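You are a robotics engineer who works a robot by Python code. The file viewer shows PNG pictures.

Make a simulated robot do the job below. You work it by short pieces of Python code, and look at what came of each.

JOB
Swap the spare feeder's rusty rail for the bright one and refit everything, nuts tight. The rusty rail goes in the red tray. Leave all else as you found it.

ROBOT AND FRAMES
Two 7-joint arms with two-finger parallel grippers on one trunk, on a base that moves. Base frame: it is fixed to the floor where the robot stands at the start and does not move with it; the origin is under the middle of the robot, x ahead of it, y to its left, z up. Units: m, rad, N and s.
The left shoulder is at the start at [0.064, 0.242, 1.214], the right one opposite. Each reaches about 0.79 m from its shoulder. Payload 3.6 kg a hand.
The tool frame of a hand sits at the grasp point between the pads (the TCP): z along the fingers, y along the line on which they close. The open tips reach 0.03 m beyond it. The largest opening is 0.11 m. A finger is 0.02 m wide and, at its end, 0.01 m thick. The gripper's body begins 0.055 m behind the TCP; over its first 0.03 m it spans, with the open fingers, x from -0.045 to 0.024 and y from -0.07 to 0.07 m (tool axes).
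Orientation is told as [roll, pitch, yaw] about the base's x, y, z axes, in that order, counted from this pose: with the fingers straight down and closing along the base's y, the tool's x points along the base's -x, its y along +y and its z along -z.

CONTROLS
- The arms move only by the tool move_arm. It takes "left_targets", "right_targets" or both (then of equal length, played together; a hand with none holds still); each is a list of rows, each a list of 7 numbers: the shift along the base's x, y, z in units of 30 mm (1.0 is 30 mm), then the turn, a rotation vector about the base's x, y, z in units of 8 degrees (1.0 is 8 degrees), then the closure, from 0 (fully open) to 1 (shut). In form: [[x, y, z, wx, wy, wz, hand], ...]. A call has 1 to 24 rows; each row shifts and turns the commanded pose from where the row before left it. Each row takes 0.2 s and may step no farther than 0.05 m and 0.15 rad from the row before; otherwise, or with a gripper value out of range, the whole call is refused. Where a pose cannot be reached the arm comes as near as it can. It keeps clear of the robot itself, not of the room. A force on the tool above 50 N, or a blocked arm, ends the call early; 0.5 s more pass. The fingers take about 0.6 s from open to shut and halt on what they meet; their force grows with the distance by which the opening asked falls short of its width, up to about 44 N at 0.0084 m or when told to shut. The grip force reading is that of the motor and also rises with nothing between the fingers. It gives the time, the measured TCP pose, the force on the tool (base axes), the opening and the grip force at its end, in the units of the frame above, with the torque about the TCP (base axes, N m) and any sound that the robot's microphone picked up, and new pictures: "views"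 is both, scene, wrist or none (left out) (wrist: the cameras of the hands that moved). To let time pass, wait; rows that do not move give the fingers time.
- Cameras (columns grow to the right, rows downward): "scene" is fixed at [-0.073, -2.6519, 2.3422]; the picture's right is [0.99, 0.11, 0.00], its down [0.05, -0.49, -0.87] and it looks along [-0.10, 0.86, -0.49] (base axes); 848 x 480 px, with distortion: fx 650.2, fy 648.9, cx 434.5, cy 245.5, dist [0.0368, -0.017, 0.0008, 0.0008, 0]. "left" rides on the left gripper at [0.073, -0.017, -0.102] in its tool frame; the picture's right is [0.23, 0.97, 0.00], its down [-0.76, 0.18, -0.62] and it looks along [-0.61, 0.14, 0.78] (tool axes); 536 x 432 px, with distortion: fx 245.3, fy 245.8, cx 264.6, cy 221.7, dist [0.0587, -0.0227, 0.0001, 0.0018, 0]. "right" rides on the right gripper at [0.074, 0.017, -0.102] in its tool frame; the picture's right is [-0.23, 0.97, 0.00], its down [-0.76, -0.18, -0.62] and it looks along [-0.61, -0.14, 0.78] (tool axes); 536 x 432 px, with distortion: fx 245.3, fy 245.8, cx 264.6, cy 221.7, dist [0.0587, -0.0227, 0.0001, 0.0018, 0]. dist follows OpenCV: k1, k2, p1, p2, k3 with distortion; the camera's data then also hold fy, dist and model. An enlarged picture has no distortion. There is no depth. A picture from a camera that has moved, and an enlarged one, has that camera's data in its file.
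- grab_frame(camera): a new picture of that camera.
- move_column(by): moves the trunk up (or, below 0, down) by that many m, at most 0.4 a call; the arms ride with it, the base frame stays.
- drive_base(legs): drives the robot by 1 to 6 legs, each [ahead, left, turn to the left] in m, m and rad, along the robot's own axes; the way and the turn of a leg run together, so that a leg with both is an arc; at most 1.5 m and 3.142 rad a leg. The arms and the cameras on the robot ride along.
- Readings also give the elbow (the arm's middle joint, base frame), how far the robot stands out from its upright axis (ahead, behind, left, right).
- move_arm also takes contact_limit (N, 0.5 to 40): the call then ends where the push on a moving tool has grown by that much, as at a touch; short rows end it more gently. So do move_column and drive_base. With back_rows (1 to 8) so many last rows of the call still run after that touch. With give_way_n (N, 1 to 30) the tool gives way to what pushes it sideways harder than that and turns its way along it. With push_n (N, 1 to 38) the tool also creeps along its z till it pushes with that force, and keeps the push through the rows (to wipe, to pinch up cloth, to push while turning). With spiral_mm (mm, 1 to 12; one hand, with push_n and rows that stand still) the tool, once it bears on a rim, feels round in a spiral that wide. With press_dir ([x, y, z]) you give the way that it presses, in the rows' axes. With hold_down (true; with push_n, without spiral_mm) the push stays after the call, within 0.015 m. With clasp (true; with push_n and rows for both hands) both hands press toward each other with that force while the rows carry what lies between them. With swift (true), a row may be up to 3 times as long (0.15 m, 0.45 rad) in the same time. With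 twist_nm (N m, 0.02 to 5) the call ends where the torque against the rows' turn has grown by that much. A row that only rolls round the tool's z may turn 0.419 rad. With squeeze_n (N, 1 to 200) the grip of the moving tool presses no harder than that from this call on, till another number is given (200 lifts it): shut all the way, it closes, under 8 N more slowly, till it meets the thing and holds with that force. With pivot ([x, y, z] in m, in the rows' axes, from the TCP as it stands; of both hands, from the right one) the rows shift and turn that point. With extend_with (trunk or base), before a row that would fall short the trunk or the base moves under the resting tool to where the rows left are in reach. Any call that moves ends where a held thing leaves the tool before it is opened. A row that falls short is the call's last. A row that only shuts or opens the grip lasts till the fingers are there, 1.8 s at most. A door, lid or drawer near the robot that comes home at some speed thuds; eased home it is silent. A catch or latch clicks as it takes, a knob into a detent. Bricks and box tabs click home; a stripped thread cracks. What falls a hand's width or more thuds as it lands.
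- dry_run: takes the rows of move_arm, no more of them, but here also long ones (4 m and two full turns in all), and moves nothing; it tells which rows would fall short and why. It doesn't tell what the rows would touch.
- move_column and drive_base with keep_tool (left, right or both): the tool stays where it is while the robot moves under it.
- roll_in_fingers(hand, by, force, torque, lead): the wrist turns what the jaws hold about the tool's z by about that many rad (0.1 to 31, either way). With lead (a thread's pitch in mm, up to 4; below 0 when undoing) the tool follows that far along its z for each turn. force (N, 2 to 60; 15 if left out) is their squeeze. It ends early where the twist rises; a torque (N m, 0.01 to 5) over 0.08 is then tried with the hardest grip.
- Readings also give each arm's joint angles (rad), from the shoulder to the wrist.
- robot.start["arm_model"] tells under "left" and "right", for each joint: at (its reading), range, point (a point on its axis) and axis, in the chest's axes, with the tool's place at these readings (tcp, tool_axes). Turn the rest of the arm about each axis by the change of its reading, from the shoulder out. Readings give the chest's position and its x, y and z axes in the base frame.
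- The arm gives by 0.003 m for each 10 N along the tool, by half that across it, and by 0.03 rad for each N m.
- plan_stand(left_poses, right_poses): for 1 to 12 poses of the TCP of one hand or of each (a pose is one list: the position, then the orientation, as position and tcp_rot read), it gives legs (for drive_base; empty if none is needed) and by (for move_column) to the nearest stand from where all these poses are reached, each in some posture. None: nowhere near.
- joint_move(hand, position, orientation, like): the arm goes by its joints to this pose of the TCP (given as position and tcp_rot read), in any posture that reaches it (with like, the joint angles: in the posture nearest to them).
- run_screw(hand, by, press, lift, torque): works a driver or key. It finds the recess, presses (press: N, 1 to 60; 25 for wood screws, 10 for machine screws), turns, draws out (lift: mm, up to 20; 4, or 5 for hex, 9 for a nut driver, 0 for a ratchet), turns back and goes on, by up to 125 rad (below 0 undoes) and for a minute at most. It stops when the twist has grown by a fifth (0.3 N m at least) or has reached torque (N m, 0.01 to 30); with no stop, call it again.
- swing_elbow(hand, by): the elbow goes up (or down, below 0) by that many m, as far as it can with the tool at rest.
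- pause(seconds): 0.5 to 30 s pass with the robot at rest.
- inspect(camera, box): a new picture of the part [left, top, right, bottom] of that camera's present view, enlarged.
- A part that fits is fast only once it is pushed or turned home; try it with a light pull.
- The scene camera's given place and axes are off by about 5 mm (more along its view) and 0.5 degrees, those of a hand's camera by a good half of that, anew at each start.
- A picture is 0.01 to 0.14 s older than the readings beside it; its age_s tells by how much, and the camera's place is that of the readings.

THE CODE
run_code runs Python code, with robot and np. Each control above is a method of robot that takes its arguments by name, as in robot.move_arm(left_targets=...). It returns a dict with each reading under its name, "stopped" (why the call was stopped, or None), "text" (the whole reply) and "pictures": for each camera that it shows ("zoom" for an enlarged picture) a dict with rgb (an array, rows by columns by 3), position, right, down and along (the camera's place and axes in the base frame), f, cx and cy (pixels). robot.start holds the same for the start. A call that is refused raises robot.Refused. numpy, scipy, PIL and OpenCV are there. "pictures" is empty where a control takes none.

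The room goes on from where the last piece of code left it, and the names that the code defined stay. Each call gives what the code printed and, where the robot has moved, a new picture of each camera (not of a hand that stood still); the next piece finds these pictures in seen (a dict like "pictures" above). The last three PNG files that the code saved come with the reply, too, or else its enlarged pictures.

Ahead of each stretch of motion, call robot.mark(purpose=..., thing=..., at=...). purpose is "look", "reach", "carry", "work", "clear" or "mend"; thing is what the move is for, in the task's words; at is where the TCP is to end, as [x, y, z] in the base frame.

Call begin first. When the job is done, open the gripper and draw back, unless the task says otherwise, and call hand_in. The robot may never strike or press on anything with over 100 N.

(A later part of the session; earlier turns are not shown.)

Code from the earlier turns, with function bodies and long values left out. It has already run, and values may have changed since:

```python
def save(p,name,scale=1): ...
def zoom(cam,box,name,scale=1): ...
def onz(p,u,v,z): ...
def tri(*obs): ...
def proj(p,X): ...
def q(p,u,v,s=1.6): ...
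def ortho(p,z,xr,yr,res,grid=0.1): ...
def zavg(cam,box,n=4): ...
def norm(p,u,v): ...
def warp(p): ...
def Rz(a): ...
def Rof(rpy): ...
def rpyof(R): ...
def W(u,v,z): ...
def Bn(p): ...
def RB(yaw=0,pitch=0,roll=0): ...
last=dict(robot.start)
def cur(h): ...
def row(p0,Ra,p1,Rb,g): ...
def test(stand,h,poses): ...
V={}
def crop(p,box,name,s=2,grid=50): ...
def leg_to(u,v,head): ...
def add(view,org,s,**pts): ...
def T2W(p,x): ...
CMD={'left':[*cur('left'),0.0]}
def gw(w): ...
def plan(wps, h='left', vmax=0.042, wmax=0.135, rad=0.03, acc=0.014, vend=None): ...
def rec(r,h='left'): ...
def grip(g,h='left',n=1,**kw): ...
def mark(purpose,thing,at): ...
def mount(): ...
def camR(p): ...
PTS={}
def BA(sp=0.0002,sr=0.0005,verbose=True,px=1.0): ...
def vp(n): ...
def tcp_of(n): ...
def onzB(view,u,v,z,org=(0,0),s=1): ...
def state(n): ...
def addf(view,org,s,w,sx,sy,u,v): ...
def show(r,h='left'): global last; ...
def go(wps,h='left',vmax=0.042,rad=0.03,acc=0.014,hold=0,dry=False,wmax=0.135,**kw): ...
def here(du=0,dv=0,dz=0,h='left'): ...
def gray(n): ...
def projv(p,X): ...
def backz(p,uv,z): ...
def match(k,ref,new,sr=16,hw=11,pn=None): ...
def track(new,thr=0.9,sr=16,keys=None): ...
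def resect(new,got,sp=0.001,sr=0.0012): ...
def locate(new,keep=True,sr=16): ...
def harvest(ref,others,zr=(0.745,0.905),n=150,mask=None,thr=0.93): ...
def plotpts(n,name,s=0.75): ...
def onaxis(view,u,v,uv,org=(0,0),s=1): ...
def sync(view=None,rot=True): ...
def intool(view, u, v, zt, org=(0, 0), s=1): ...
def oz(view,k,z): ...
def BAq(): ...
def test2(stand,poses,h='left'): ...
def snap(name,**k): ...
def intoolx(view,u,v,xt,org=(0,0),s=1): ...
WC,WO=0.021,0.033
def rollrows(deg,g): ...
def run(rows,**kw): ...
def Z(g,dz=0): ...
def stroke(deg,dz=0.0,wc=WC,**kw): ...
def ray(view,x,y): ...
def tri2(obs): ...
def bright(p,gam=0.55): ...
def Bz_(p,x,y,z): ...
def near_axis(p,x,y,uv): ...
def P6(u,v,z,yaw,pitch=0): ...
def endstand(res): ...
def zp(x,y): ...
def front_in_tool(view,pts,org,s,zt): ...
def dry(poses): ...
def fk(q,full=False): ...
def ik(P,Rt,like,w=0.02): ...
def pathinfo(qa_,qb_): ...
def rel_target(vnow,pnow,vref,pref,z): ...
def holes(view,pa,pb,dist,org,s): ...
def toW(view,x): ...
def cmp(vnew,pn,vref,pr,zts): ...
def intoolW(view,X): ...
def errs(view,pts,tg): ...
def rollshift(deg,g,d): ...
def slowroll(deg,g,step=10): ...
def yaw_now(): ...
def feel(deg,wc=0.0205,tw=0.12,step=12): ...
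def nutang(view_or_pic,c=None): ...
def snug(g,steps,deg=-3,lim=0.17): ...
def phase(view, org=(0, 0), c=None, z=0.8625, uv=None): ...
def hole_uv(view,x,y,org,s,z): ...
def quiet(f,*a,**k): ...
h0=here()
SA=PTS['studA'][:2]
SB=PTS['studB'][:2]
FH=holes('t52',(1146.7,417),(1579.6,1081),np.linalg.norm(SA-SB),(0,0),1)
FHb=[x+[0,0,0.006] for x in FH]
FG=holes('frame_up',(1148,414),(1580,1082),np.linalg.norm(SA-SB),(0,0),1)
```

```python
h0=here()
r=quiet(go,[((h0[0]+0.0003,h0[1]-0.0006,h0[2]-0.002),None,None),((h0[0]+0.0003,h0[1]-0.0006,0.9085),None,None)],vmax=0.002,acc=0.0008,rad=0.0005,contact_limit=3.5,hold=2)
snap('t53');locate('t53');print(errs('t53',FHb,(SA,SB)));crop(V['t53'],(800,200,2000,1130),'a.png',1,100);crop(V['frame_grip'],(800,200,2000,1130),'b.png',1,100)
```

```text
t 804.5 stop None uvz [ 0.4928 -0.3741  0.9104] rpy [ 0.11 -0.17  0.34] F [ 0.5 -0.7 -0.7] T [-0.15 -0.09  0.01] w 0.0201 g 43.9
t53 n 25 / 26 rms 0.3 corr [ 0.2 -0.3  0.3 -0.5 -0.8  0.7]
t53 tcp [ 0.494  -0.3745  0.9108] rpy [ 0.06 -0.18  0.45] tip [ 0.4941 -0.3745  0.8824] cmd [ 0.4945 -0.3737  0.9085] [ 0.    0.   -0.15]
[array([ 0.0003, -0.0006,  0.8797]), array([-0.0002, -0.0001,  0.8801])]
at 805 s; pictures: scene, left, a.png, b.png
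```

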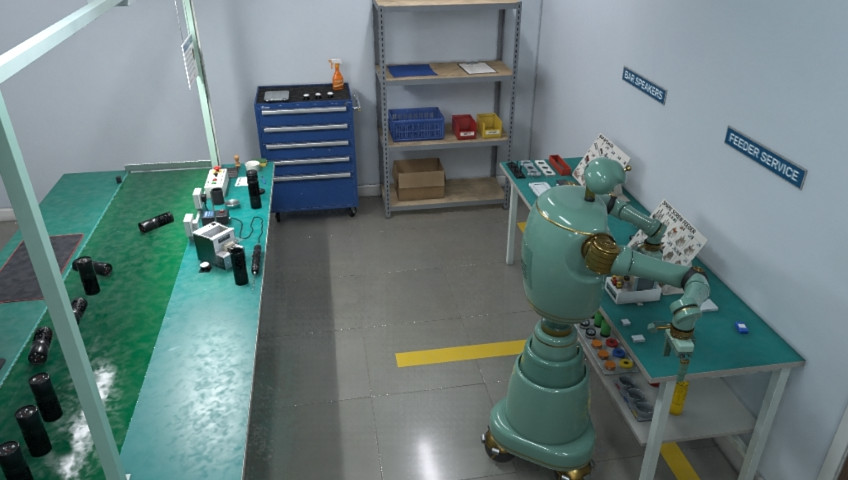

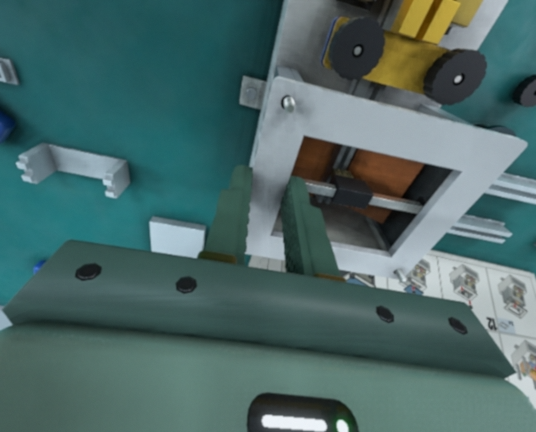

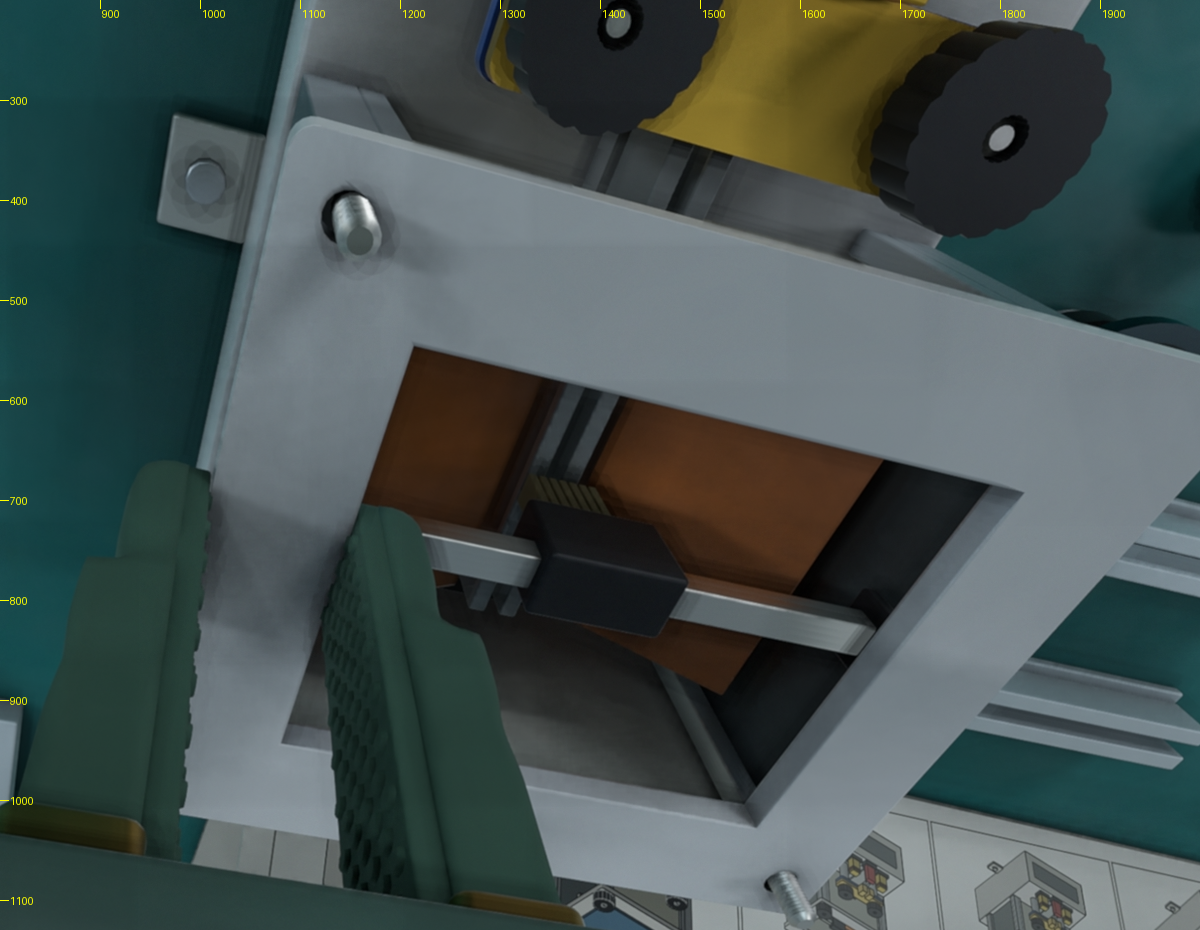

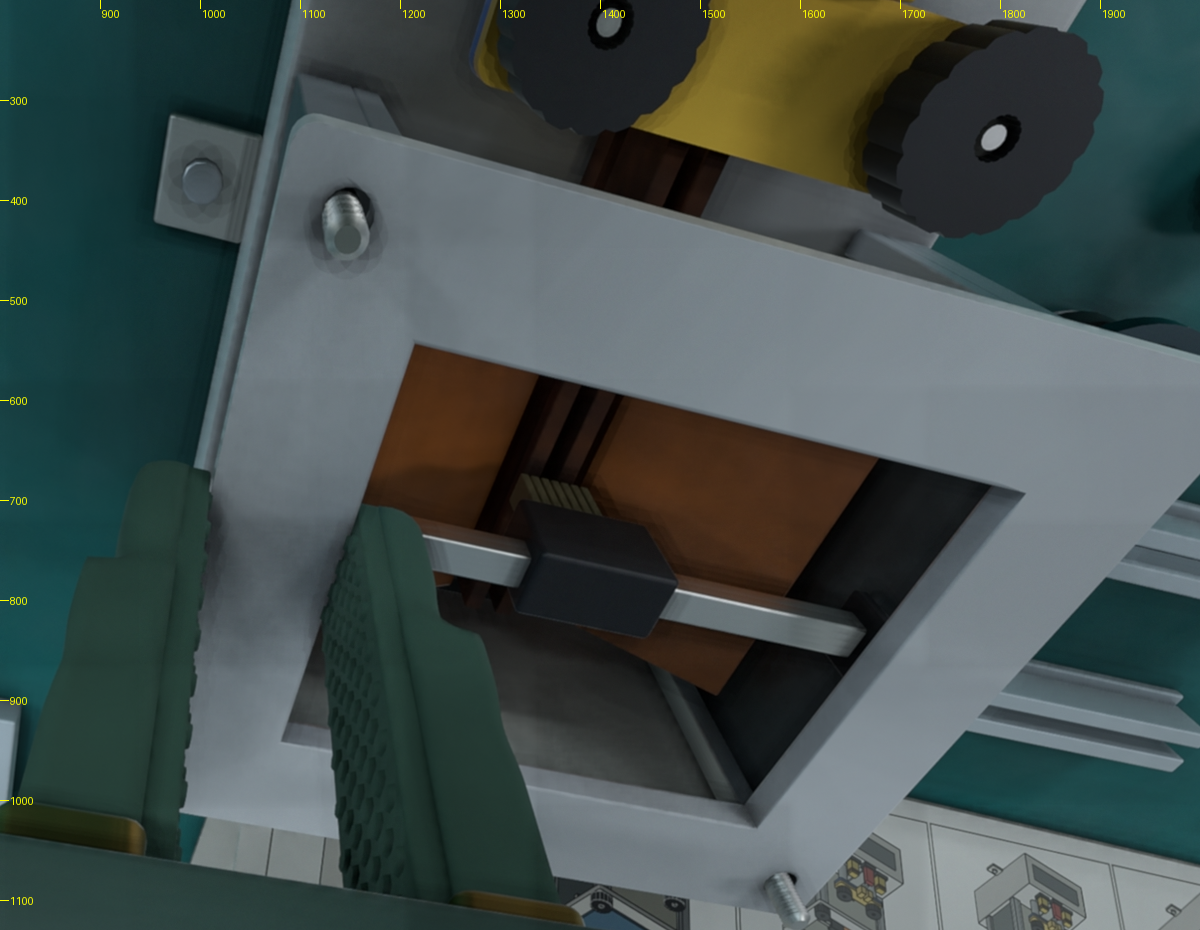

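```python
CMD['left']=[W(0.494,-0.3738,0.9093),RB(0.4),1.0]
mark('clear','top frame',(0.494,-0.374,0.945))
quiet(grip,gw(0.034),n=2)
mark('reach','front right top nut',(0.414,-0.1493,0.783))
h0=here()
r=quiet(go,[((h0[0],h0[1],0.95),None,None),((0.43,-0.22,0.95),RB(7),gw(0.036)),((0.414,-0.1493,0.89),RB(10),None),((0.414,-0.1493,0.825),None,None)],vmax=0.038,rad=0.03)
r=quiet(go,[((0.414,-0.1493,0.803),None,None)],vmax=0.008,acc=0.004,hold=2)
snap('t54',box=(200,110,334,218));state('t54');save(V['t54'],'a.png',1.5)
print(dry([(0.414,-0.15,0.93,10),(0.4465,-0.376,0.92,10),(0.4465,-0.376,0.92,-90),(0.4465,-0.376,0.92,-190),(0.4465,-0.376,0.92,-90),(0.4465,-0.376,0.92,10),(0.5414,-0.26,0.92,10),(0.5414,-0.26,0.92,-90),(0.5414,-0.26,0.92,-190)]))
```

```text
t 805.3 stop None uvz [ 0.4921 -0.3746  0.9099] rpy [ 0.11 -0.17  0.46] F [0.3 0.  0. ] T [-0.02  0.02 -0.01] w 0.0339 g 0.1
t 808.2 stop None uvz [ 0.4123 -0.1481  0.8247] rpy [-0.23 -0.06  9.62] F [-0.1 -0.5 -0.3] T [0.03 0.03 0.03] w 0.0355 g 0.1
t 809.6 stop None uvz [ 0.4133 -0.1488  0.8038] rpy [-0.23 -0.06  9.62] F [ 0.2 -0.6 -0.7] T [-0.03  0.02  0.  ] w 0.0355 g 0.1
t54 tcp [ 0.4126 -0.1484  0.8048] rpy [-0.21 -0.12  9.75] tip [ 0.4126 -0.1485  0.7764] cmd [ 0.414  -0.1493  0.803 ] [ 0.  0. 10.]
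every row is in reach
at 810 s; pictures: scene, left, a.png
```

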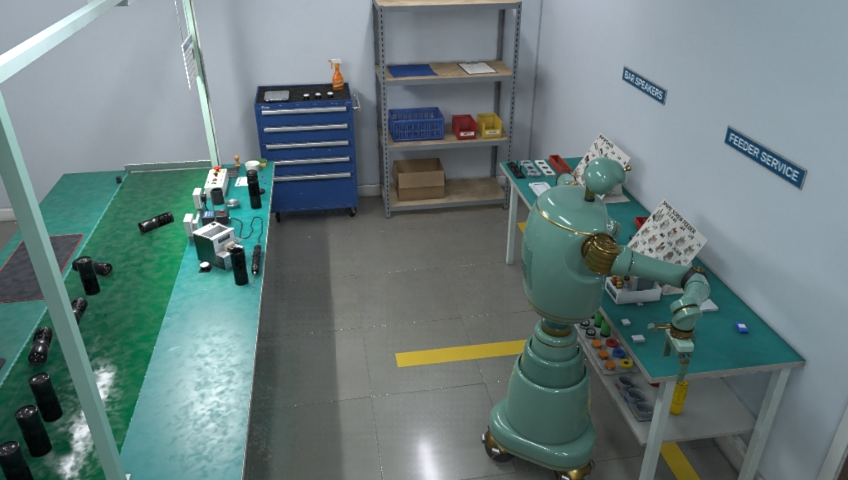

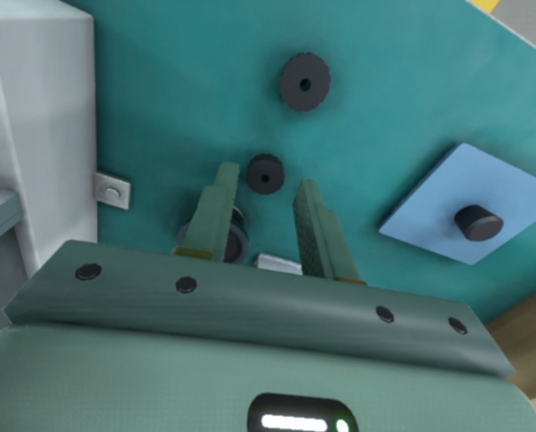

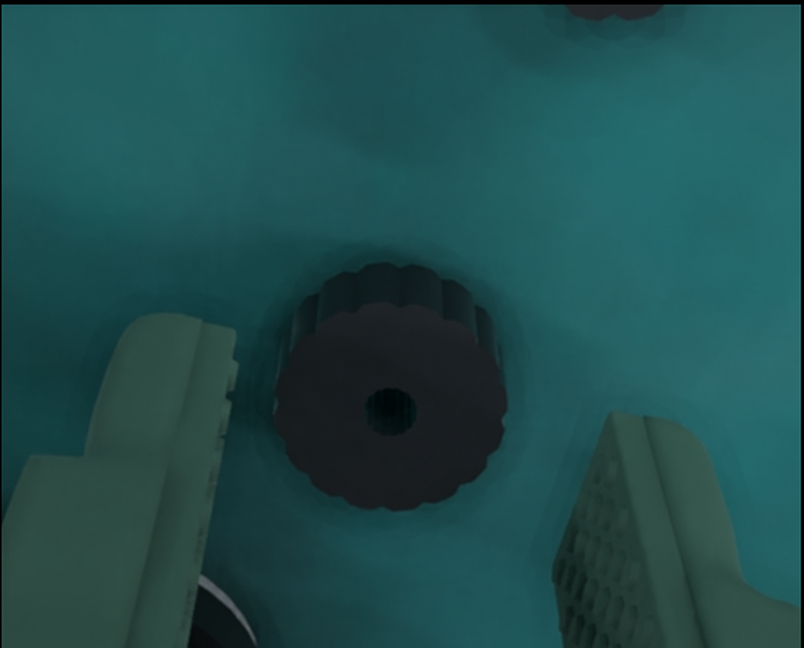

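```python
n_=onzB('t54',391,411,0.765,(0,0),1.5);t_=Bn(tcp_of('t54')[0]);print(n_,n_-t_)
h0=here();tg=h0[:2]+0.6*(n_-t_)[:2]+0.4*(n_-h0)[:2];print(tg)
r=quiet(go,[((tg[0],tg[1],0.795),None,None),((tg[0],tg[1],0.7828),None,None)],vmax=0.006,acc=0.003,rad=0.003,hold=2)
quiet(grip,gw(0.019),n=2)
snap('t55',box=(200,125,334,233));state('t55');save(V['t55'],'b.png',1.5);ZN=Bn(tcp_of('t55')[0])[2]-0.765
mark('carry','front right top nut',(SA[0],SA[1],0.9225))
h0=here()
r=quiet(go,[((h0[0],h0[1]-0.003,0.92),None,None),((0.425,-0.25,0.965),None,None),((SA[0],SA[1],0.962),None,None),((SA[0],SA[1],0.948),None,None)],vmax=0.035,rad=0.035,acc=0.011)
r=quiet(go,[((SA[0],SA[1],0.9325),None,None)],vmax=0.004,acc=0.003,hold=4)
snap('t56');locate('t56');crop(V['t56'],(800,450,1350,950),'a.png',2,50);print(ZN)
```

```text
[ 0.4141 -0.1491  0.765 ] [ 0.0016 -0.0007 -0.0398]
[ 0.415  -0.1497]
t 811.1 stop None uvz [ 0.4156 -0.1483  0.7823] rpy [-0.23 -0.06  9.62] F [-1.1 -0.2  0.9] T [ 0.01 -0.03 -0.02] w 0.0355 g 0.0
t 811.9 stop None uvz [ 0.4152 -0.1483  0.7818] rpy [-0.17 -0.11  9.97] F [-0.   0.2 -0.4] T [-0.02  0.03  0.  ] w 0.0235 g 21.2
t55 tcp [ 0.4136 -0.1493  0.7823] rpy [-0.16 -0.13  9.99] tip [ 0.4136 -0.1494  0.7539] cmd [ 0.415  -0.1497  0.7828] [ 0.  0. 10.]
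t 815.2 stop None uvz [ 0.4457 -0.3746  0.9479] rpy [-0.23 -0.11 10.14] F [-1.  -0.6  0.2] T [-0.02 -0.02 -0.01] w 0.0235 g 21.1
t 817.1 stop None uvz [ 0.4452 -0.3747  0.9321] rpy [-0.06 -0.06  9.97] F [ 0.   0.  -0.2] T [ 0.02 -0.02 -0.01] w 0.0235 g 20.7
t56 n 51 / 54 rms 0.79 corr [ 0.2 -0.3 -0.4 -0.3 -0.1  1.9]
t56 tcp [ 0.4462 -0.375   0.9324] rpy [-0.23 -0.16 10.05] tip [ 0.4463 -0.3751  0.904 ] cmd [ 0.4465 -0.3759  0.9325] [ 0.  0. 10.]
0.01730587817185325
at 817 s; pictures: scene, left, b.png, a.png
```

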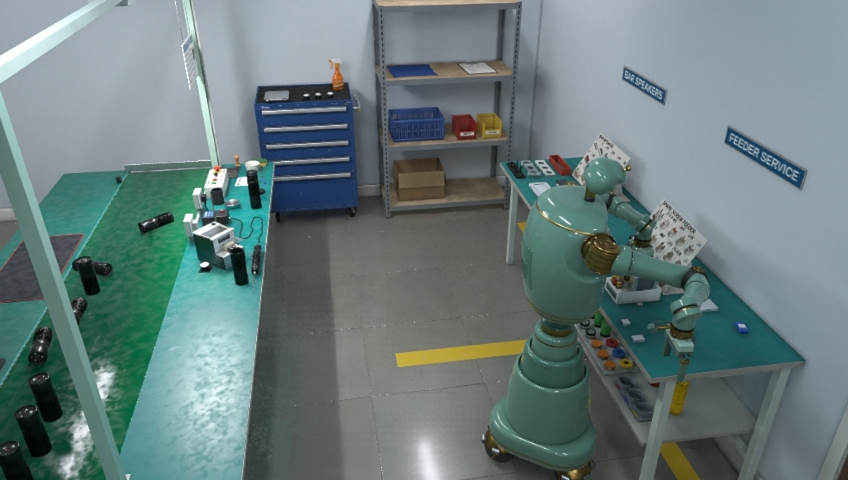

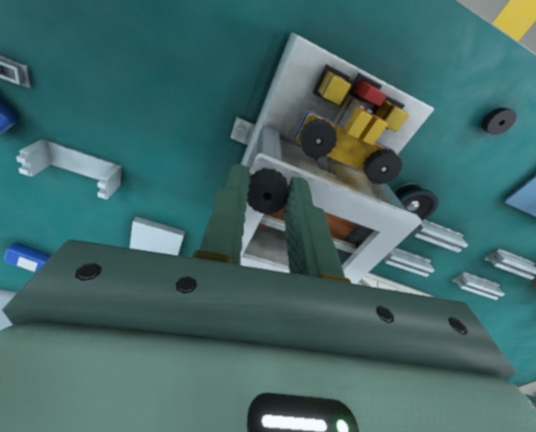

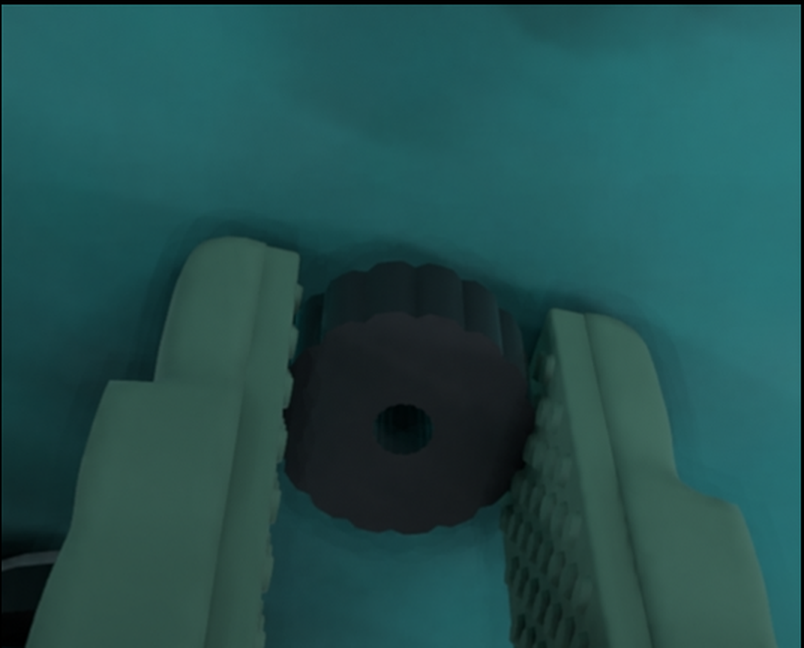

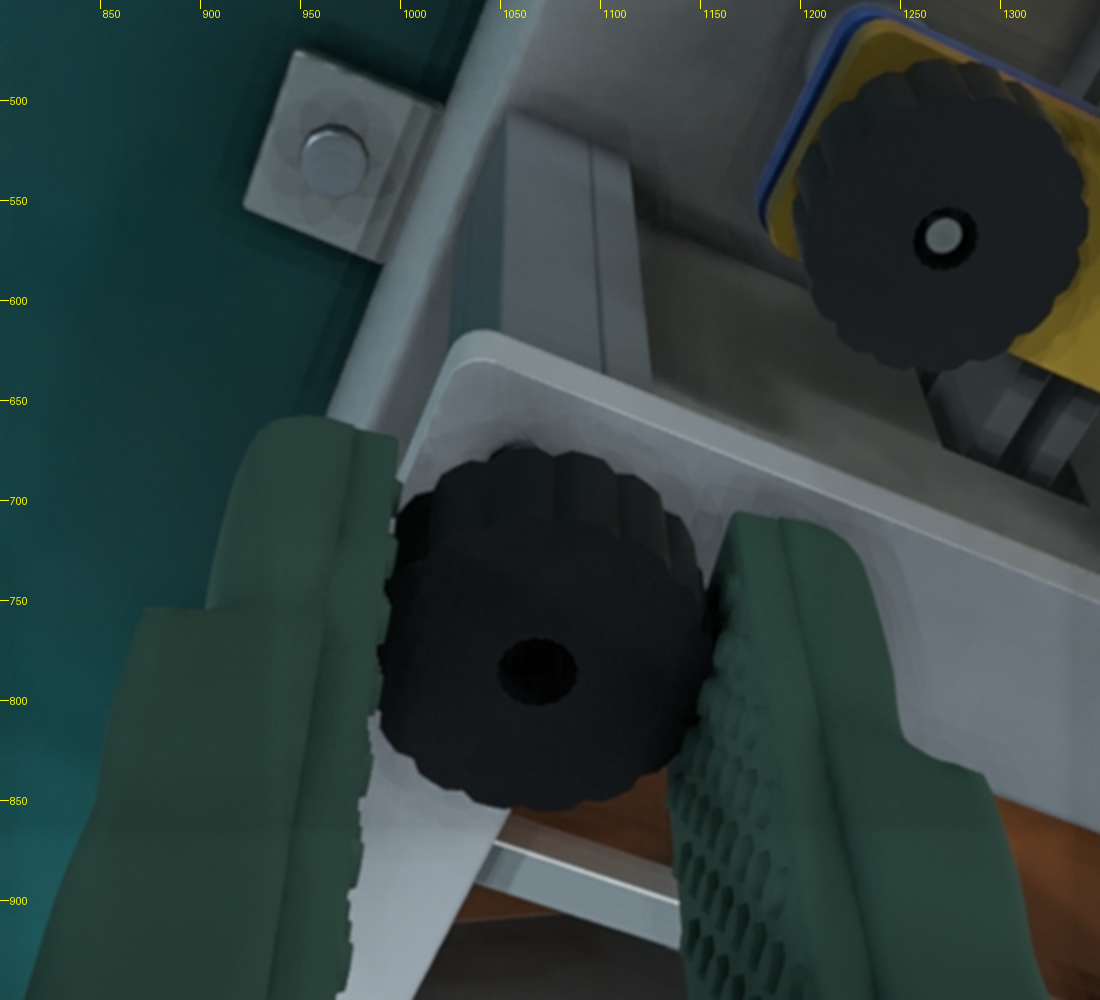

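```python
NUT=intool('t56',538,672,0.0172,(800,450),2)+[0,0,0.014];e=errs('t56',[NUT],[SA])[0];print(NUT,e)
h0=here()
r=quiet(go,[((h0[0]-0.68*e[0],h0[1]-0.68*e[1],h0[2]-0.0015),None,None),((h0[0]-0.68*e[0],h0[1]-0.68*e[1],0.9185),None,None)],vmax=0.002,acc=0.0008,rad=0.0005,contact_limit=5,hold=2)
snap('t57');locate('t57');print(errs('t57',[NUT],[SA]));crop(V['t57'],(800,450,1350,950),'a.png',2,50)
```

```text
[-0.0003  0.0002  0.0312] [0.     0.0011 0.9012]
t 819.3 stop row 8 the force on the tool changed uvz [ 0.4465 -0.3745  0.9208] rpy [-0.23 -0.17 10.03] F [-1.1  0.8  0.9] T [ 0.01 -0.   -0.04] w 0.0235 g 20.9
t57 n 45 / 48 rms 0.81 corr [ 0.4  0.4 -1.1 -0.7 -1.7 -0.3]
t57 tcp [ 0.4462 -0.3759  0.9211] rpy [-0.2  -0.16 10.05] tip [ 0.4463 -0.376   0.8928] cmd [ 0.4465 -0.3767  0.9208] [ 0.  0. 10.]
[array([-0.    ,  0.0002,  0.8899])]
at 819 s; pictures: scene, left, a.png
```

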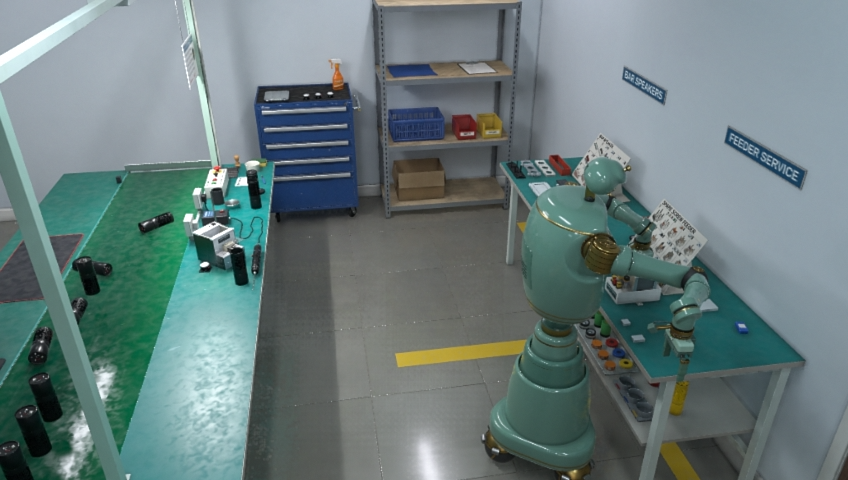

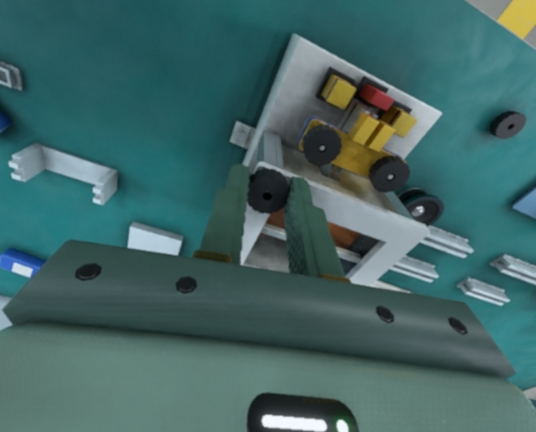

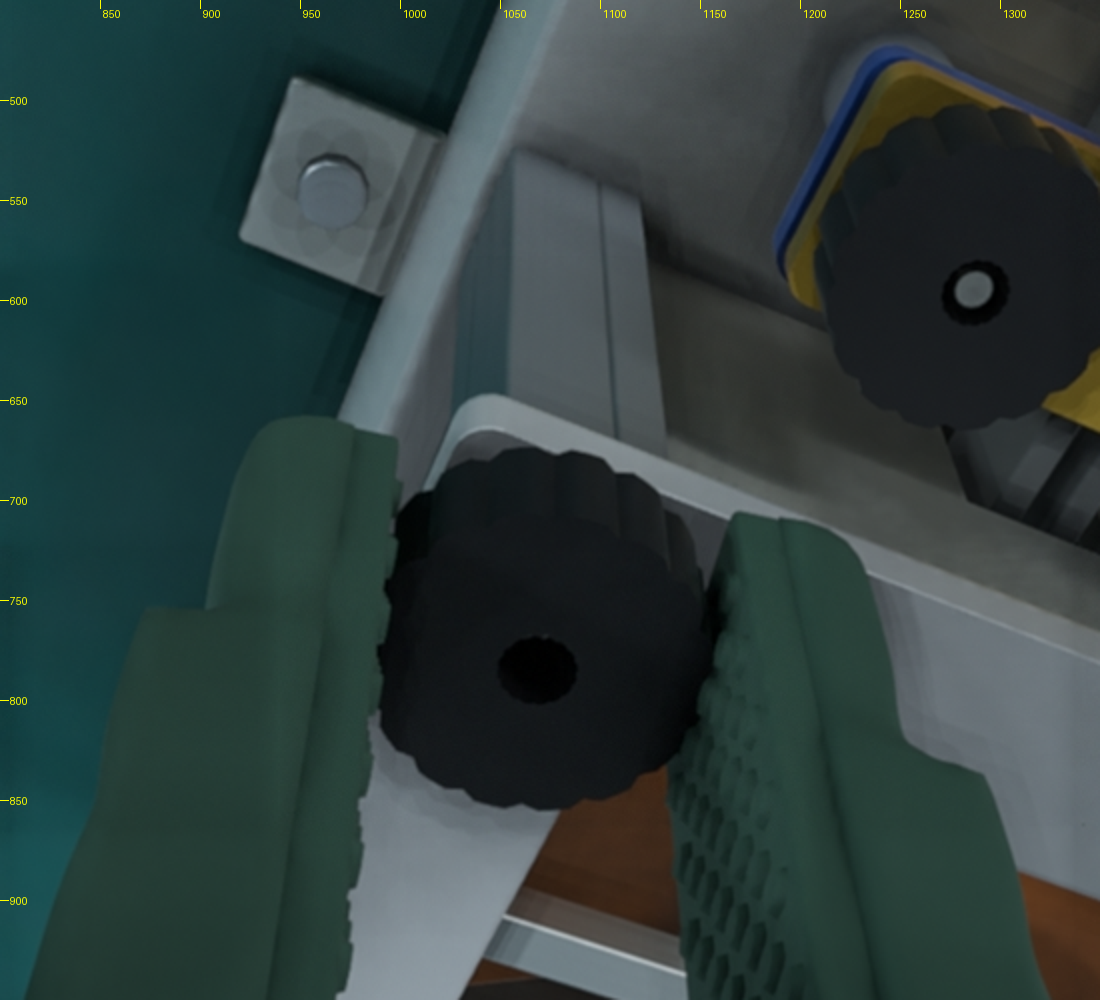

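```python
mark('work','front right top nut',(SA[0],SA[1],0.9188))
def lstroke(deg,dback=(0,0,0.0001),wc=WC):
    return run(Z(gw(WO))+rollshift(-deg,gw(WO),dback)+Z(gw(WO))+Z(gw(wc))+rollshift(deg,gw(wc),(0,0,deg/360*0.0008))+Z(gw(wc)))
r=quiet(run,Z(gw(0.019),-0.0007)+rollshift(-200,gw(0.019),(0.0003,0.0002,-0.00045))+Z(gw(0.019)))
r=quiet(lstroke,-200,(0,0,0.0007))
for i in range(4):
    r=quiet(lstroke,-200)
    if r['stopped'] or abs(last['left_wrist_torque'][2])>0.12: break
snap('t58');locate('t58');crop(V['t58'],(800,450,1350,950),'a.png',2,50)
```

```text
t 821.8 stop None uvz [ 0.4468 -0.3746  0.9203] rpy [ -0.34  -0.23 169.83] F [-2.3  0.6  0.7] T [-0.05  0.    0.01] w 0.0235 g 20.9
t 827.3 stop None uvz [ 0.4461 -0.3746  0.9206] rpy [ -0.23  -0.34 170.06] F [-0.7  1.1 -0.4] T [ 0.03 -0.04  0.03] w 0.0243 g 17.1
t 833.2 stop None uvz [ 0.4464 -0.3744  0.9205] rpy [  0.06  -0.11 169.78] F [ 1.7 -0.7  0.5] T [ 0.07 -0.05 -0.01] w 0.0243 g 12.8
t 839.2 stop None uvz [ 0.446  -0.3744  0.9206] rpy [ -0.17   0.06 169.61] F [ 4.4 -1.7  0.5] T [-0.13 -0.1   0.01] w 0.0237 g 11.7
t 845.6 stop None uvz [ 0.4473 -0.3762  0.9213] rpy [ -0.4   -0.29 169.95] F [1.4 2.7 0.9] T [-0.01 -0.05  0.02] w 0.0243 g 15.3
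t 851.1 stop None uvz [ 0.447  -0.3754  0.9222] rpy [ -0.11   0.11 169.66] F [ 2.3 -0.8  0.8] T [ 0.04 -0.03 -0.02] w 0.024 g 12.4
t58 n 4 / 4 rms 0.87 corr [-1.2 -0.2 -0.  -0.6 -8.1  1.1]
t58 tcp [ 0.4457 -0.3752  0.9215] rpy [  0.02   0.47 169.69] tip [ 0.446  -0.3752  0.8931] cmd [ 0.4468 -0.3765  0.9185] [  0.   0. 170.]
at 851 s; pictures: scene, left, a.png
```

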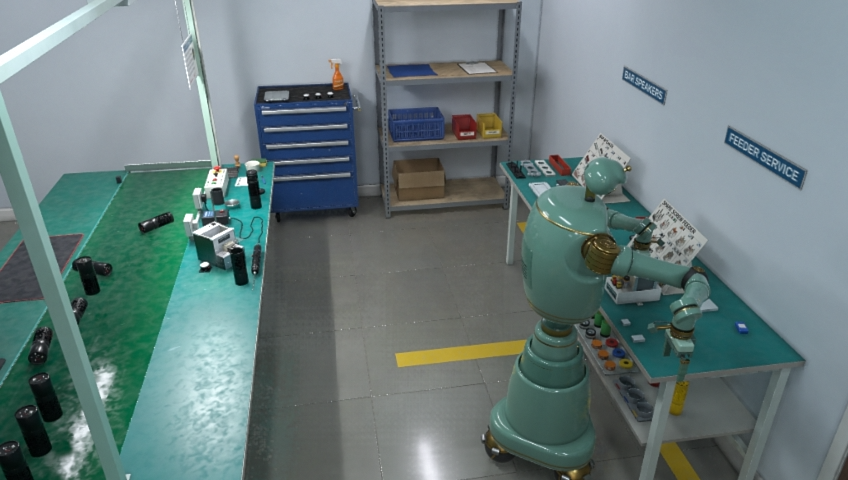

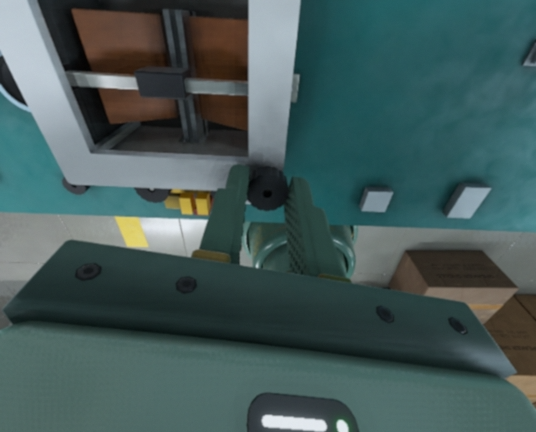

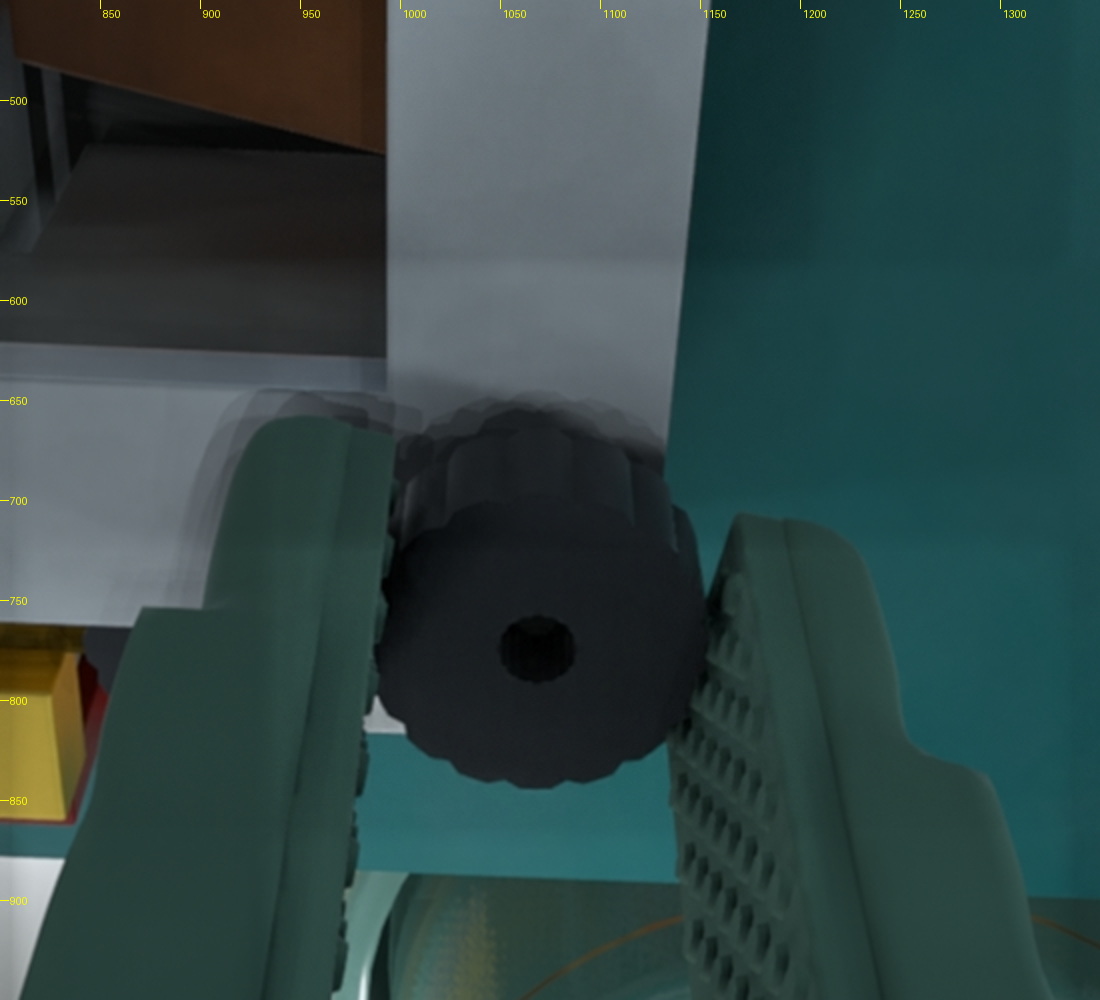

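```python
def finish_nut():
    r=feel(-200,step=16)
    print(r['stopped'],yaw_now())
    if r['stopped']: return r
    quiet(run,Z(gw(WO))+rollrows(115,gw(WO))+Z(gw(WO))+Z(1.0)*2);print(last['left_wrist_torque'],last['left_grip_force'],yaw_now())
    y0=yaw_now()
    r=quiet(run,slowroll(-35,1.0,8.75)+slowroll(-70,1.0,3.5),twist_nm=0.23);print(last['left_wrist_torque'],'turned',(y0-yaw_now())%360,r['stopped'])
    return r
r=finish_nut()
snap('t59');locate('t59');crop(V['t59'],(800,450,1350,950),'a.png',2,50);print(V['nutA_grip']['rgb'].shape);save(V['nutA_grip'],'b.png',1)
```

```text
t 854.9 stop None uvz [ 0.4451 -0.3761  0.9209] rpy [ 0.   0.  10.2] F [ 0.4 -1.2 -0.7] T [ 0.11 -0.01 -0.02] w 0.0237 g 16.7
t 857.9 stop None uvz [ 0.4463 -0.3763  0.9215] rpy [ -0.17   0.11 169.61] F [4.  2.3 0.2] T [-0.12 -0.04 -0.01] w 0.0237 g 16.3
None 169.60516826461202
t 861.6 stop None uvz [ 0.4469 -0.3757  0.9192] rpy [  0.29   0.   -74.83] F [-0.5  1.   0.9] T [-0.04 -0.02  0.04] w 0.0235 g 44.1
[-0.03, -0.03, 0.04] 44.1 -74.82924445750095
t 866.5 stop row 16 the torque grew uvz [ 0.4469 -0.3756  0.9191] rpy [   0.06   -0.29 -147.88] F [-2.8  2.   0.3] T [-0.15 -0.02 -0.07] w 0.0232 g 43.8
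[-0.14, -0.06, -0.07] turned 73.05211887917994 stopped in row 16 (left hand): the torque grew by the amount asked; the commanded pose is now the measured one
t59 n 17 / 20 rms 1.19 corr [-0.4  0.1  0.9  1.2  0.4  0. ]
t59 tcp [ 0.4466 -0.3757  0.9201] rpy [  -0.02   -0.14 -147.97] tip [ 0.4466 -0.3757  0.8917] cmd [ 0.447  -0.3758  0.9192] [   0.05   -0.23 -147.93]
(1000, 1080, 3)
at 866 s; pictures: scene, left, a.png, b.png
```

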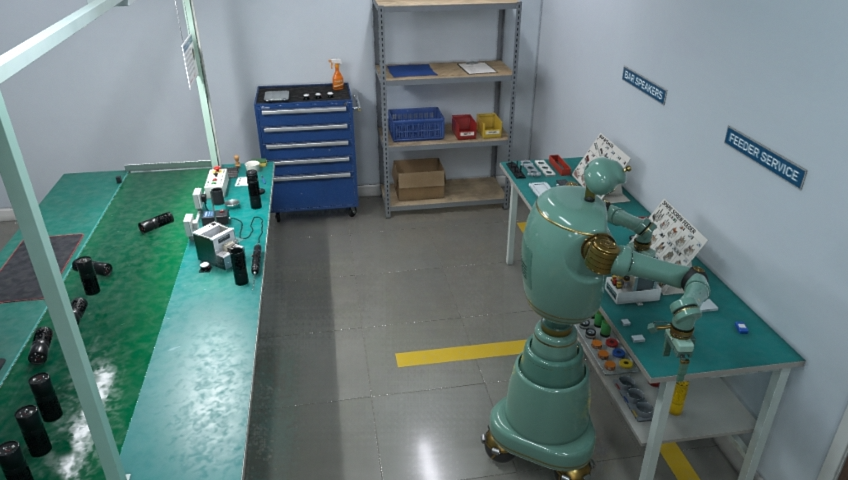

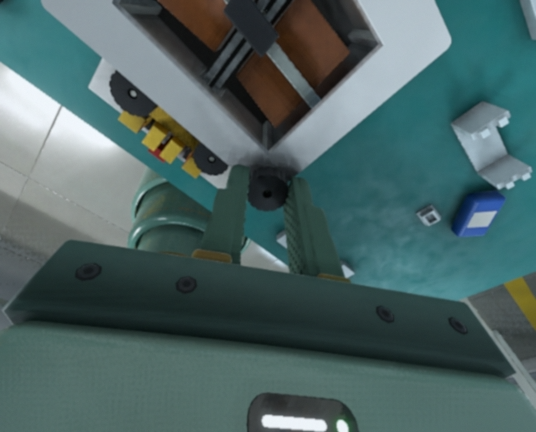

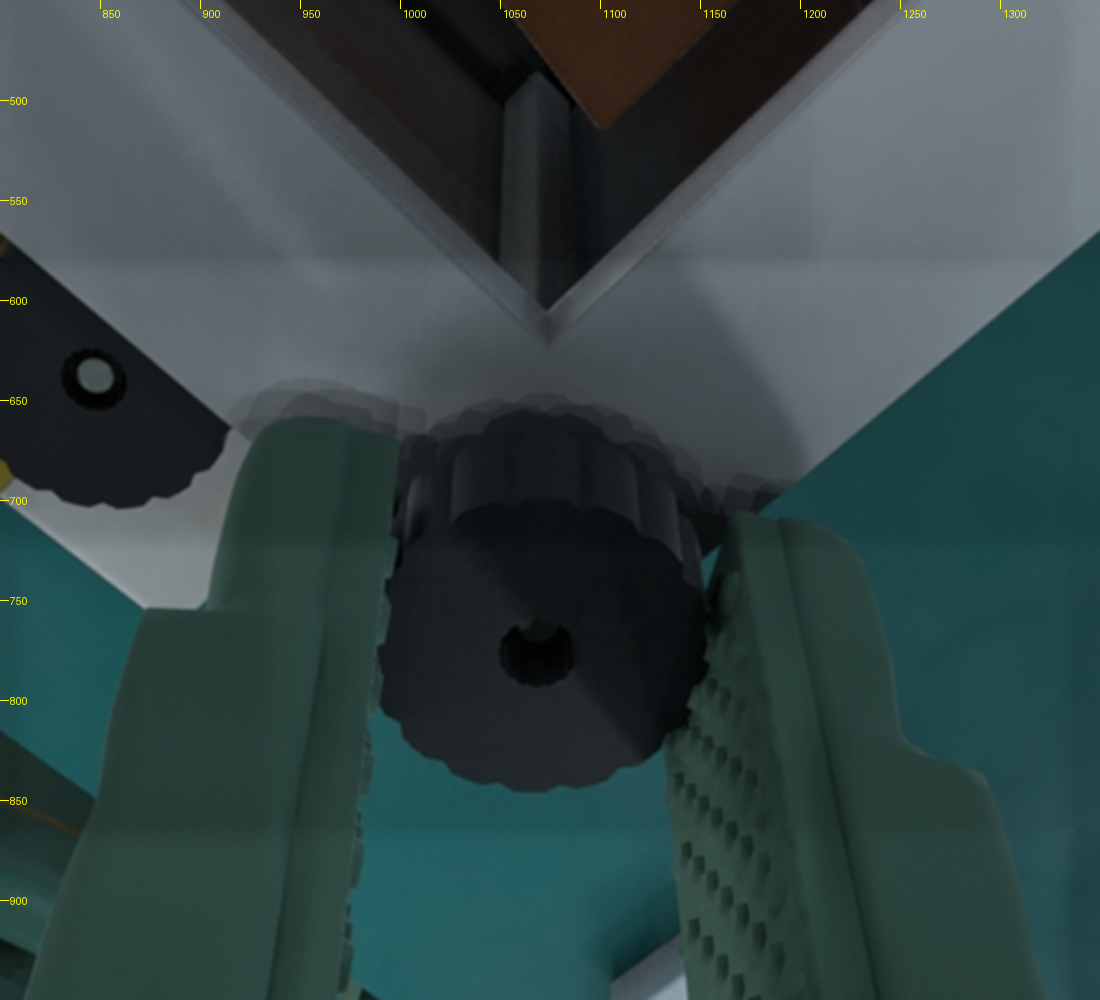

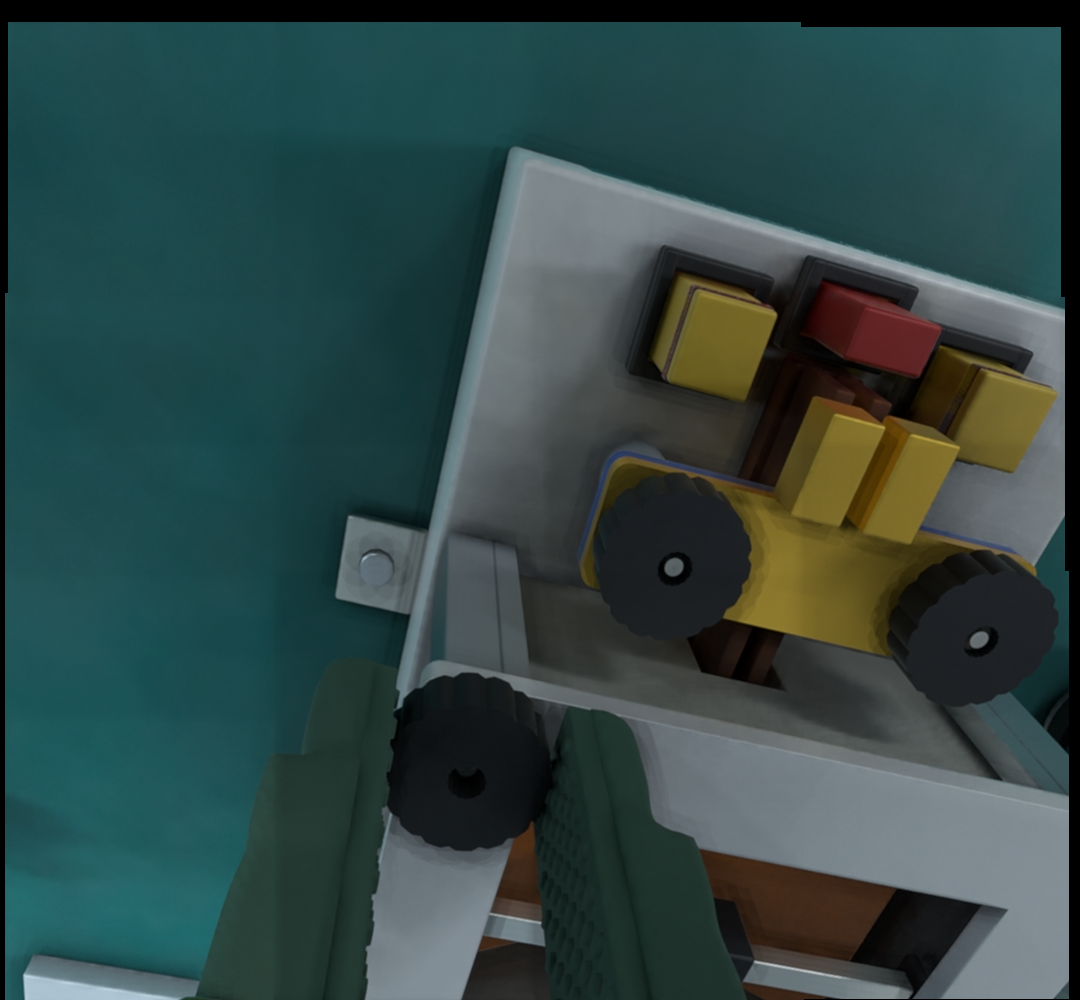

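```python
print('nut top',onaxis('t59',538,652,SA,(800,450),2),onaxis('nutA_grip',467,782,SA,(0,0),1))
mark('clear','front right top nut',(SA[0],SA[1],0.955))
quiet(grip,gw(0.034),n=2)
mark('reach','rear left top nut',(0.3606,-0.1508,0.783))
h0=here()
r=quiet(go,[((h0[0],h0[1],0.955),RB(-140),None),((0.39,-0.24,0.955),RB(-60),gw(0.036)),((0.3606,-0.1508,0.90),RB(-5),None),((0.3606,-0.1508,0.825),RB(10),None)],vmax=0.038,rad=0.02,wmax=0.148)
r=quiet(go,[((0.3606,-0.1508,0.803),None,None)],vmax=0.008,acc=0.004,hold=2)
snap('t60',box=(200,110,334,218));state('t60');save(V['t60'],'a.png',1.5)
```

```text
nut top [ 0.4465 -0.3759  0.9004] [ 0.4465 -0.3758  0.9008]
t 867.2 stop None uvz [ 0.4473 -0.3758  0.9193] rpy [   0.06   -0.29 -147.88] F [ 0.  -0.2 -1. ] T [-0.01  0.   -0.03] w 0.0343 g 0.1
t 869.6 stop None uvz [ 0.4013 -0.2652  0.9533] rpy [ -0.57   0.11 -73.63] F [ 0.5 -0.5  0.5] T [-0.01  0.   -0.01] w 0.0343 g 0.2     left hand out of reach, approached as far as the arm can: row 10 (row 10: joint 4 at its end (1 is at the shoulder); short by 0.006 m and 0.052 rad)
t 871.3 stop None uvz [ 0.3996 -0.2628  0.9331] rpy [ -0.57   0.11 -73.63] F [ 0.   0.  -0.8] T [-0.   -0.01  0.03] w 0.0366 g 0.1
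t60 tcp [ 0.4001 -0.2634  0.9335] rpy [ -0.4    0.07 -73.61] tip [ 0.3999 -0.2634  0.9051] cmd [ 0.3606 -0.1508  0.803 ] [ 0.  0. 10.]
at 871 s; pictures: scene, left, a.png
```

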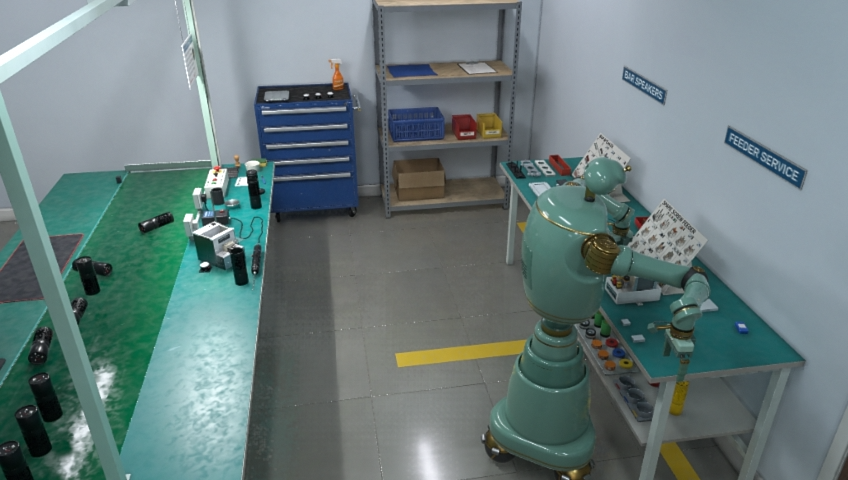

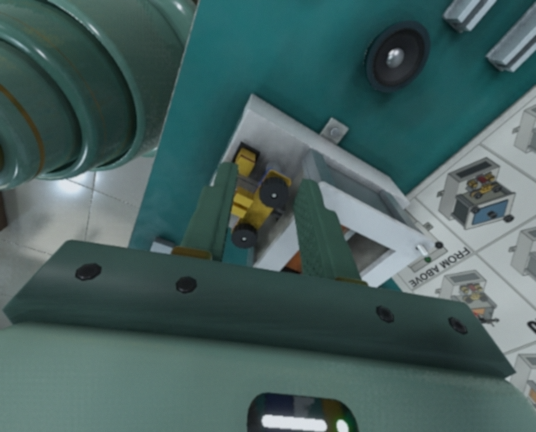

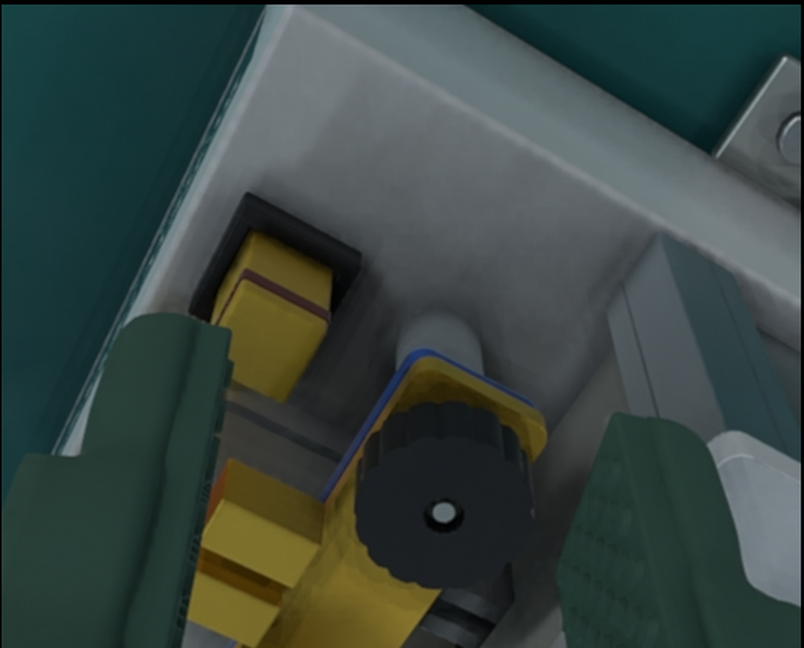

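```python
_go=go
def go(*a,**k):
    r=_go(*a,**k)
    if r is not None and 'out of reach' in r['text']:
        g=CMD['left'][2];sync();CMD['left'][2]=g;raise RuntimeError('fell short: '+r['text'].split('\n')[-1])
    return r
sync();CMD['left'][2]=gw(0.036)
wp=[((0.388,-0.205,0.90),RB(-40),None),((0.3606,-0.1508,0.86),RB(0),None),((0.3606,-0.1508,0.825),RB(10),None)]
rows,_=plan(wp,vmax=0.038,rad=0.02,wmax=0.148);t_=robot.dry_run(left_targets=rows)['text'];print(t_)
assert 'every row' in t_
mark('mend','rear left top nut',(0.3606,-0.1508,0.825))
r=quiet(go,wp,vmax=0.038,rad=0.02,wmax=0.148)
mark('reach','rear left top nut',(0.3606,-0.1508,0.783))
r=quiet(go,[((0.3606,-0.1508,0.803),None,None)],vmax=0.008,acc=0.004,hold=2)
snap('t60',box=(200,110,334,218));state('t60');save(V['t60'],'a.png',1.5)
```

```text
every row is in reach
t 874.0 stop None uvz [ 0.361  -0.1481  0.8264] rpy [0.29 0.29 9.91] F [ 0.  -0.7 -0.2] T [-0.04  0.02  0.03] w 0.0366 g 0.1
t 875.5 stop None uvz [ 0.3605 -0.151   0.8038] rpy [0.34 0.23 9.74] F [-0.2 -0.6 -0.2] T [-0.04  0.    0.  ] w 0.0366 g 0.0
t60 tcp [ 0.3606 -0.1512  0.8036] rpy [0.31 0.29 9.7 ] tip [ 0.3604 -0.1511  0.7752] cmd [ 0.3606 -0.1508  0.803 ] [ 0.  0. 10.]
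at 876 s; pictures: scene, left, a.png
```

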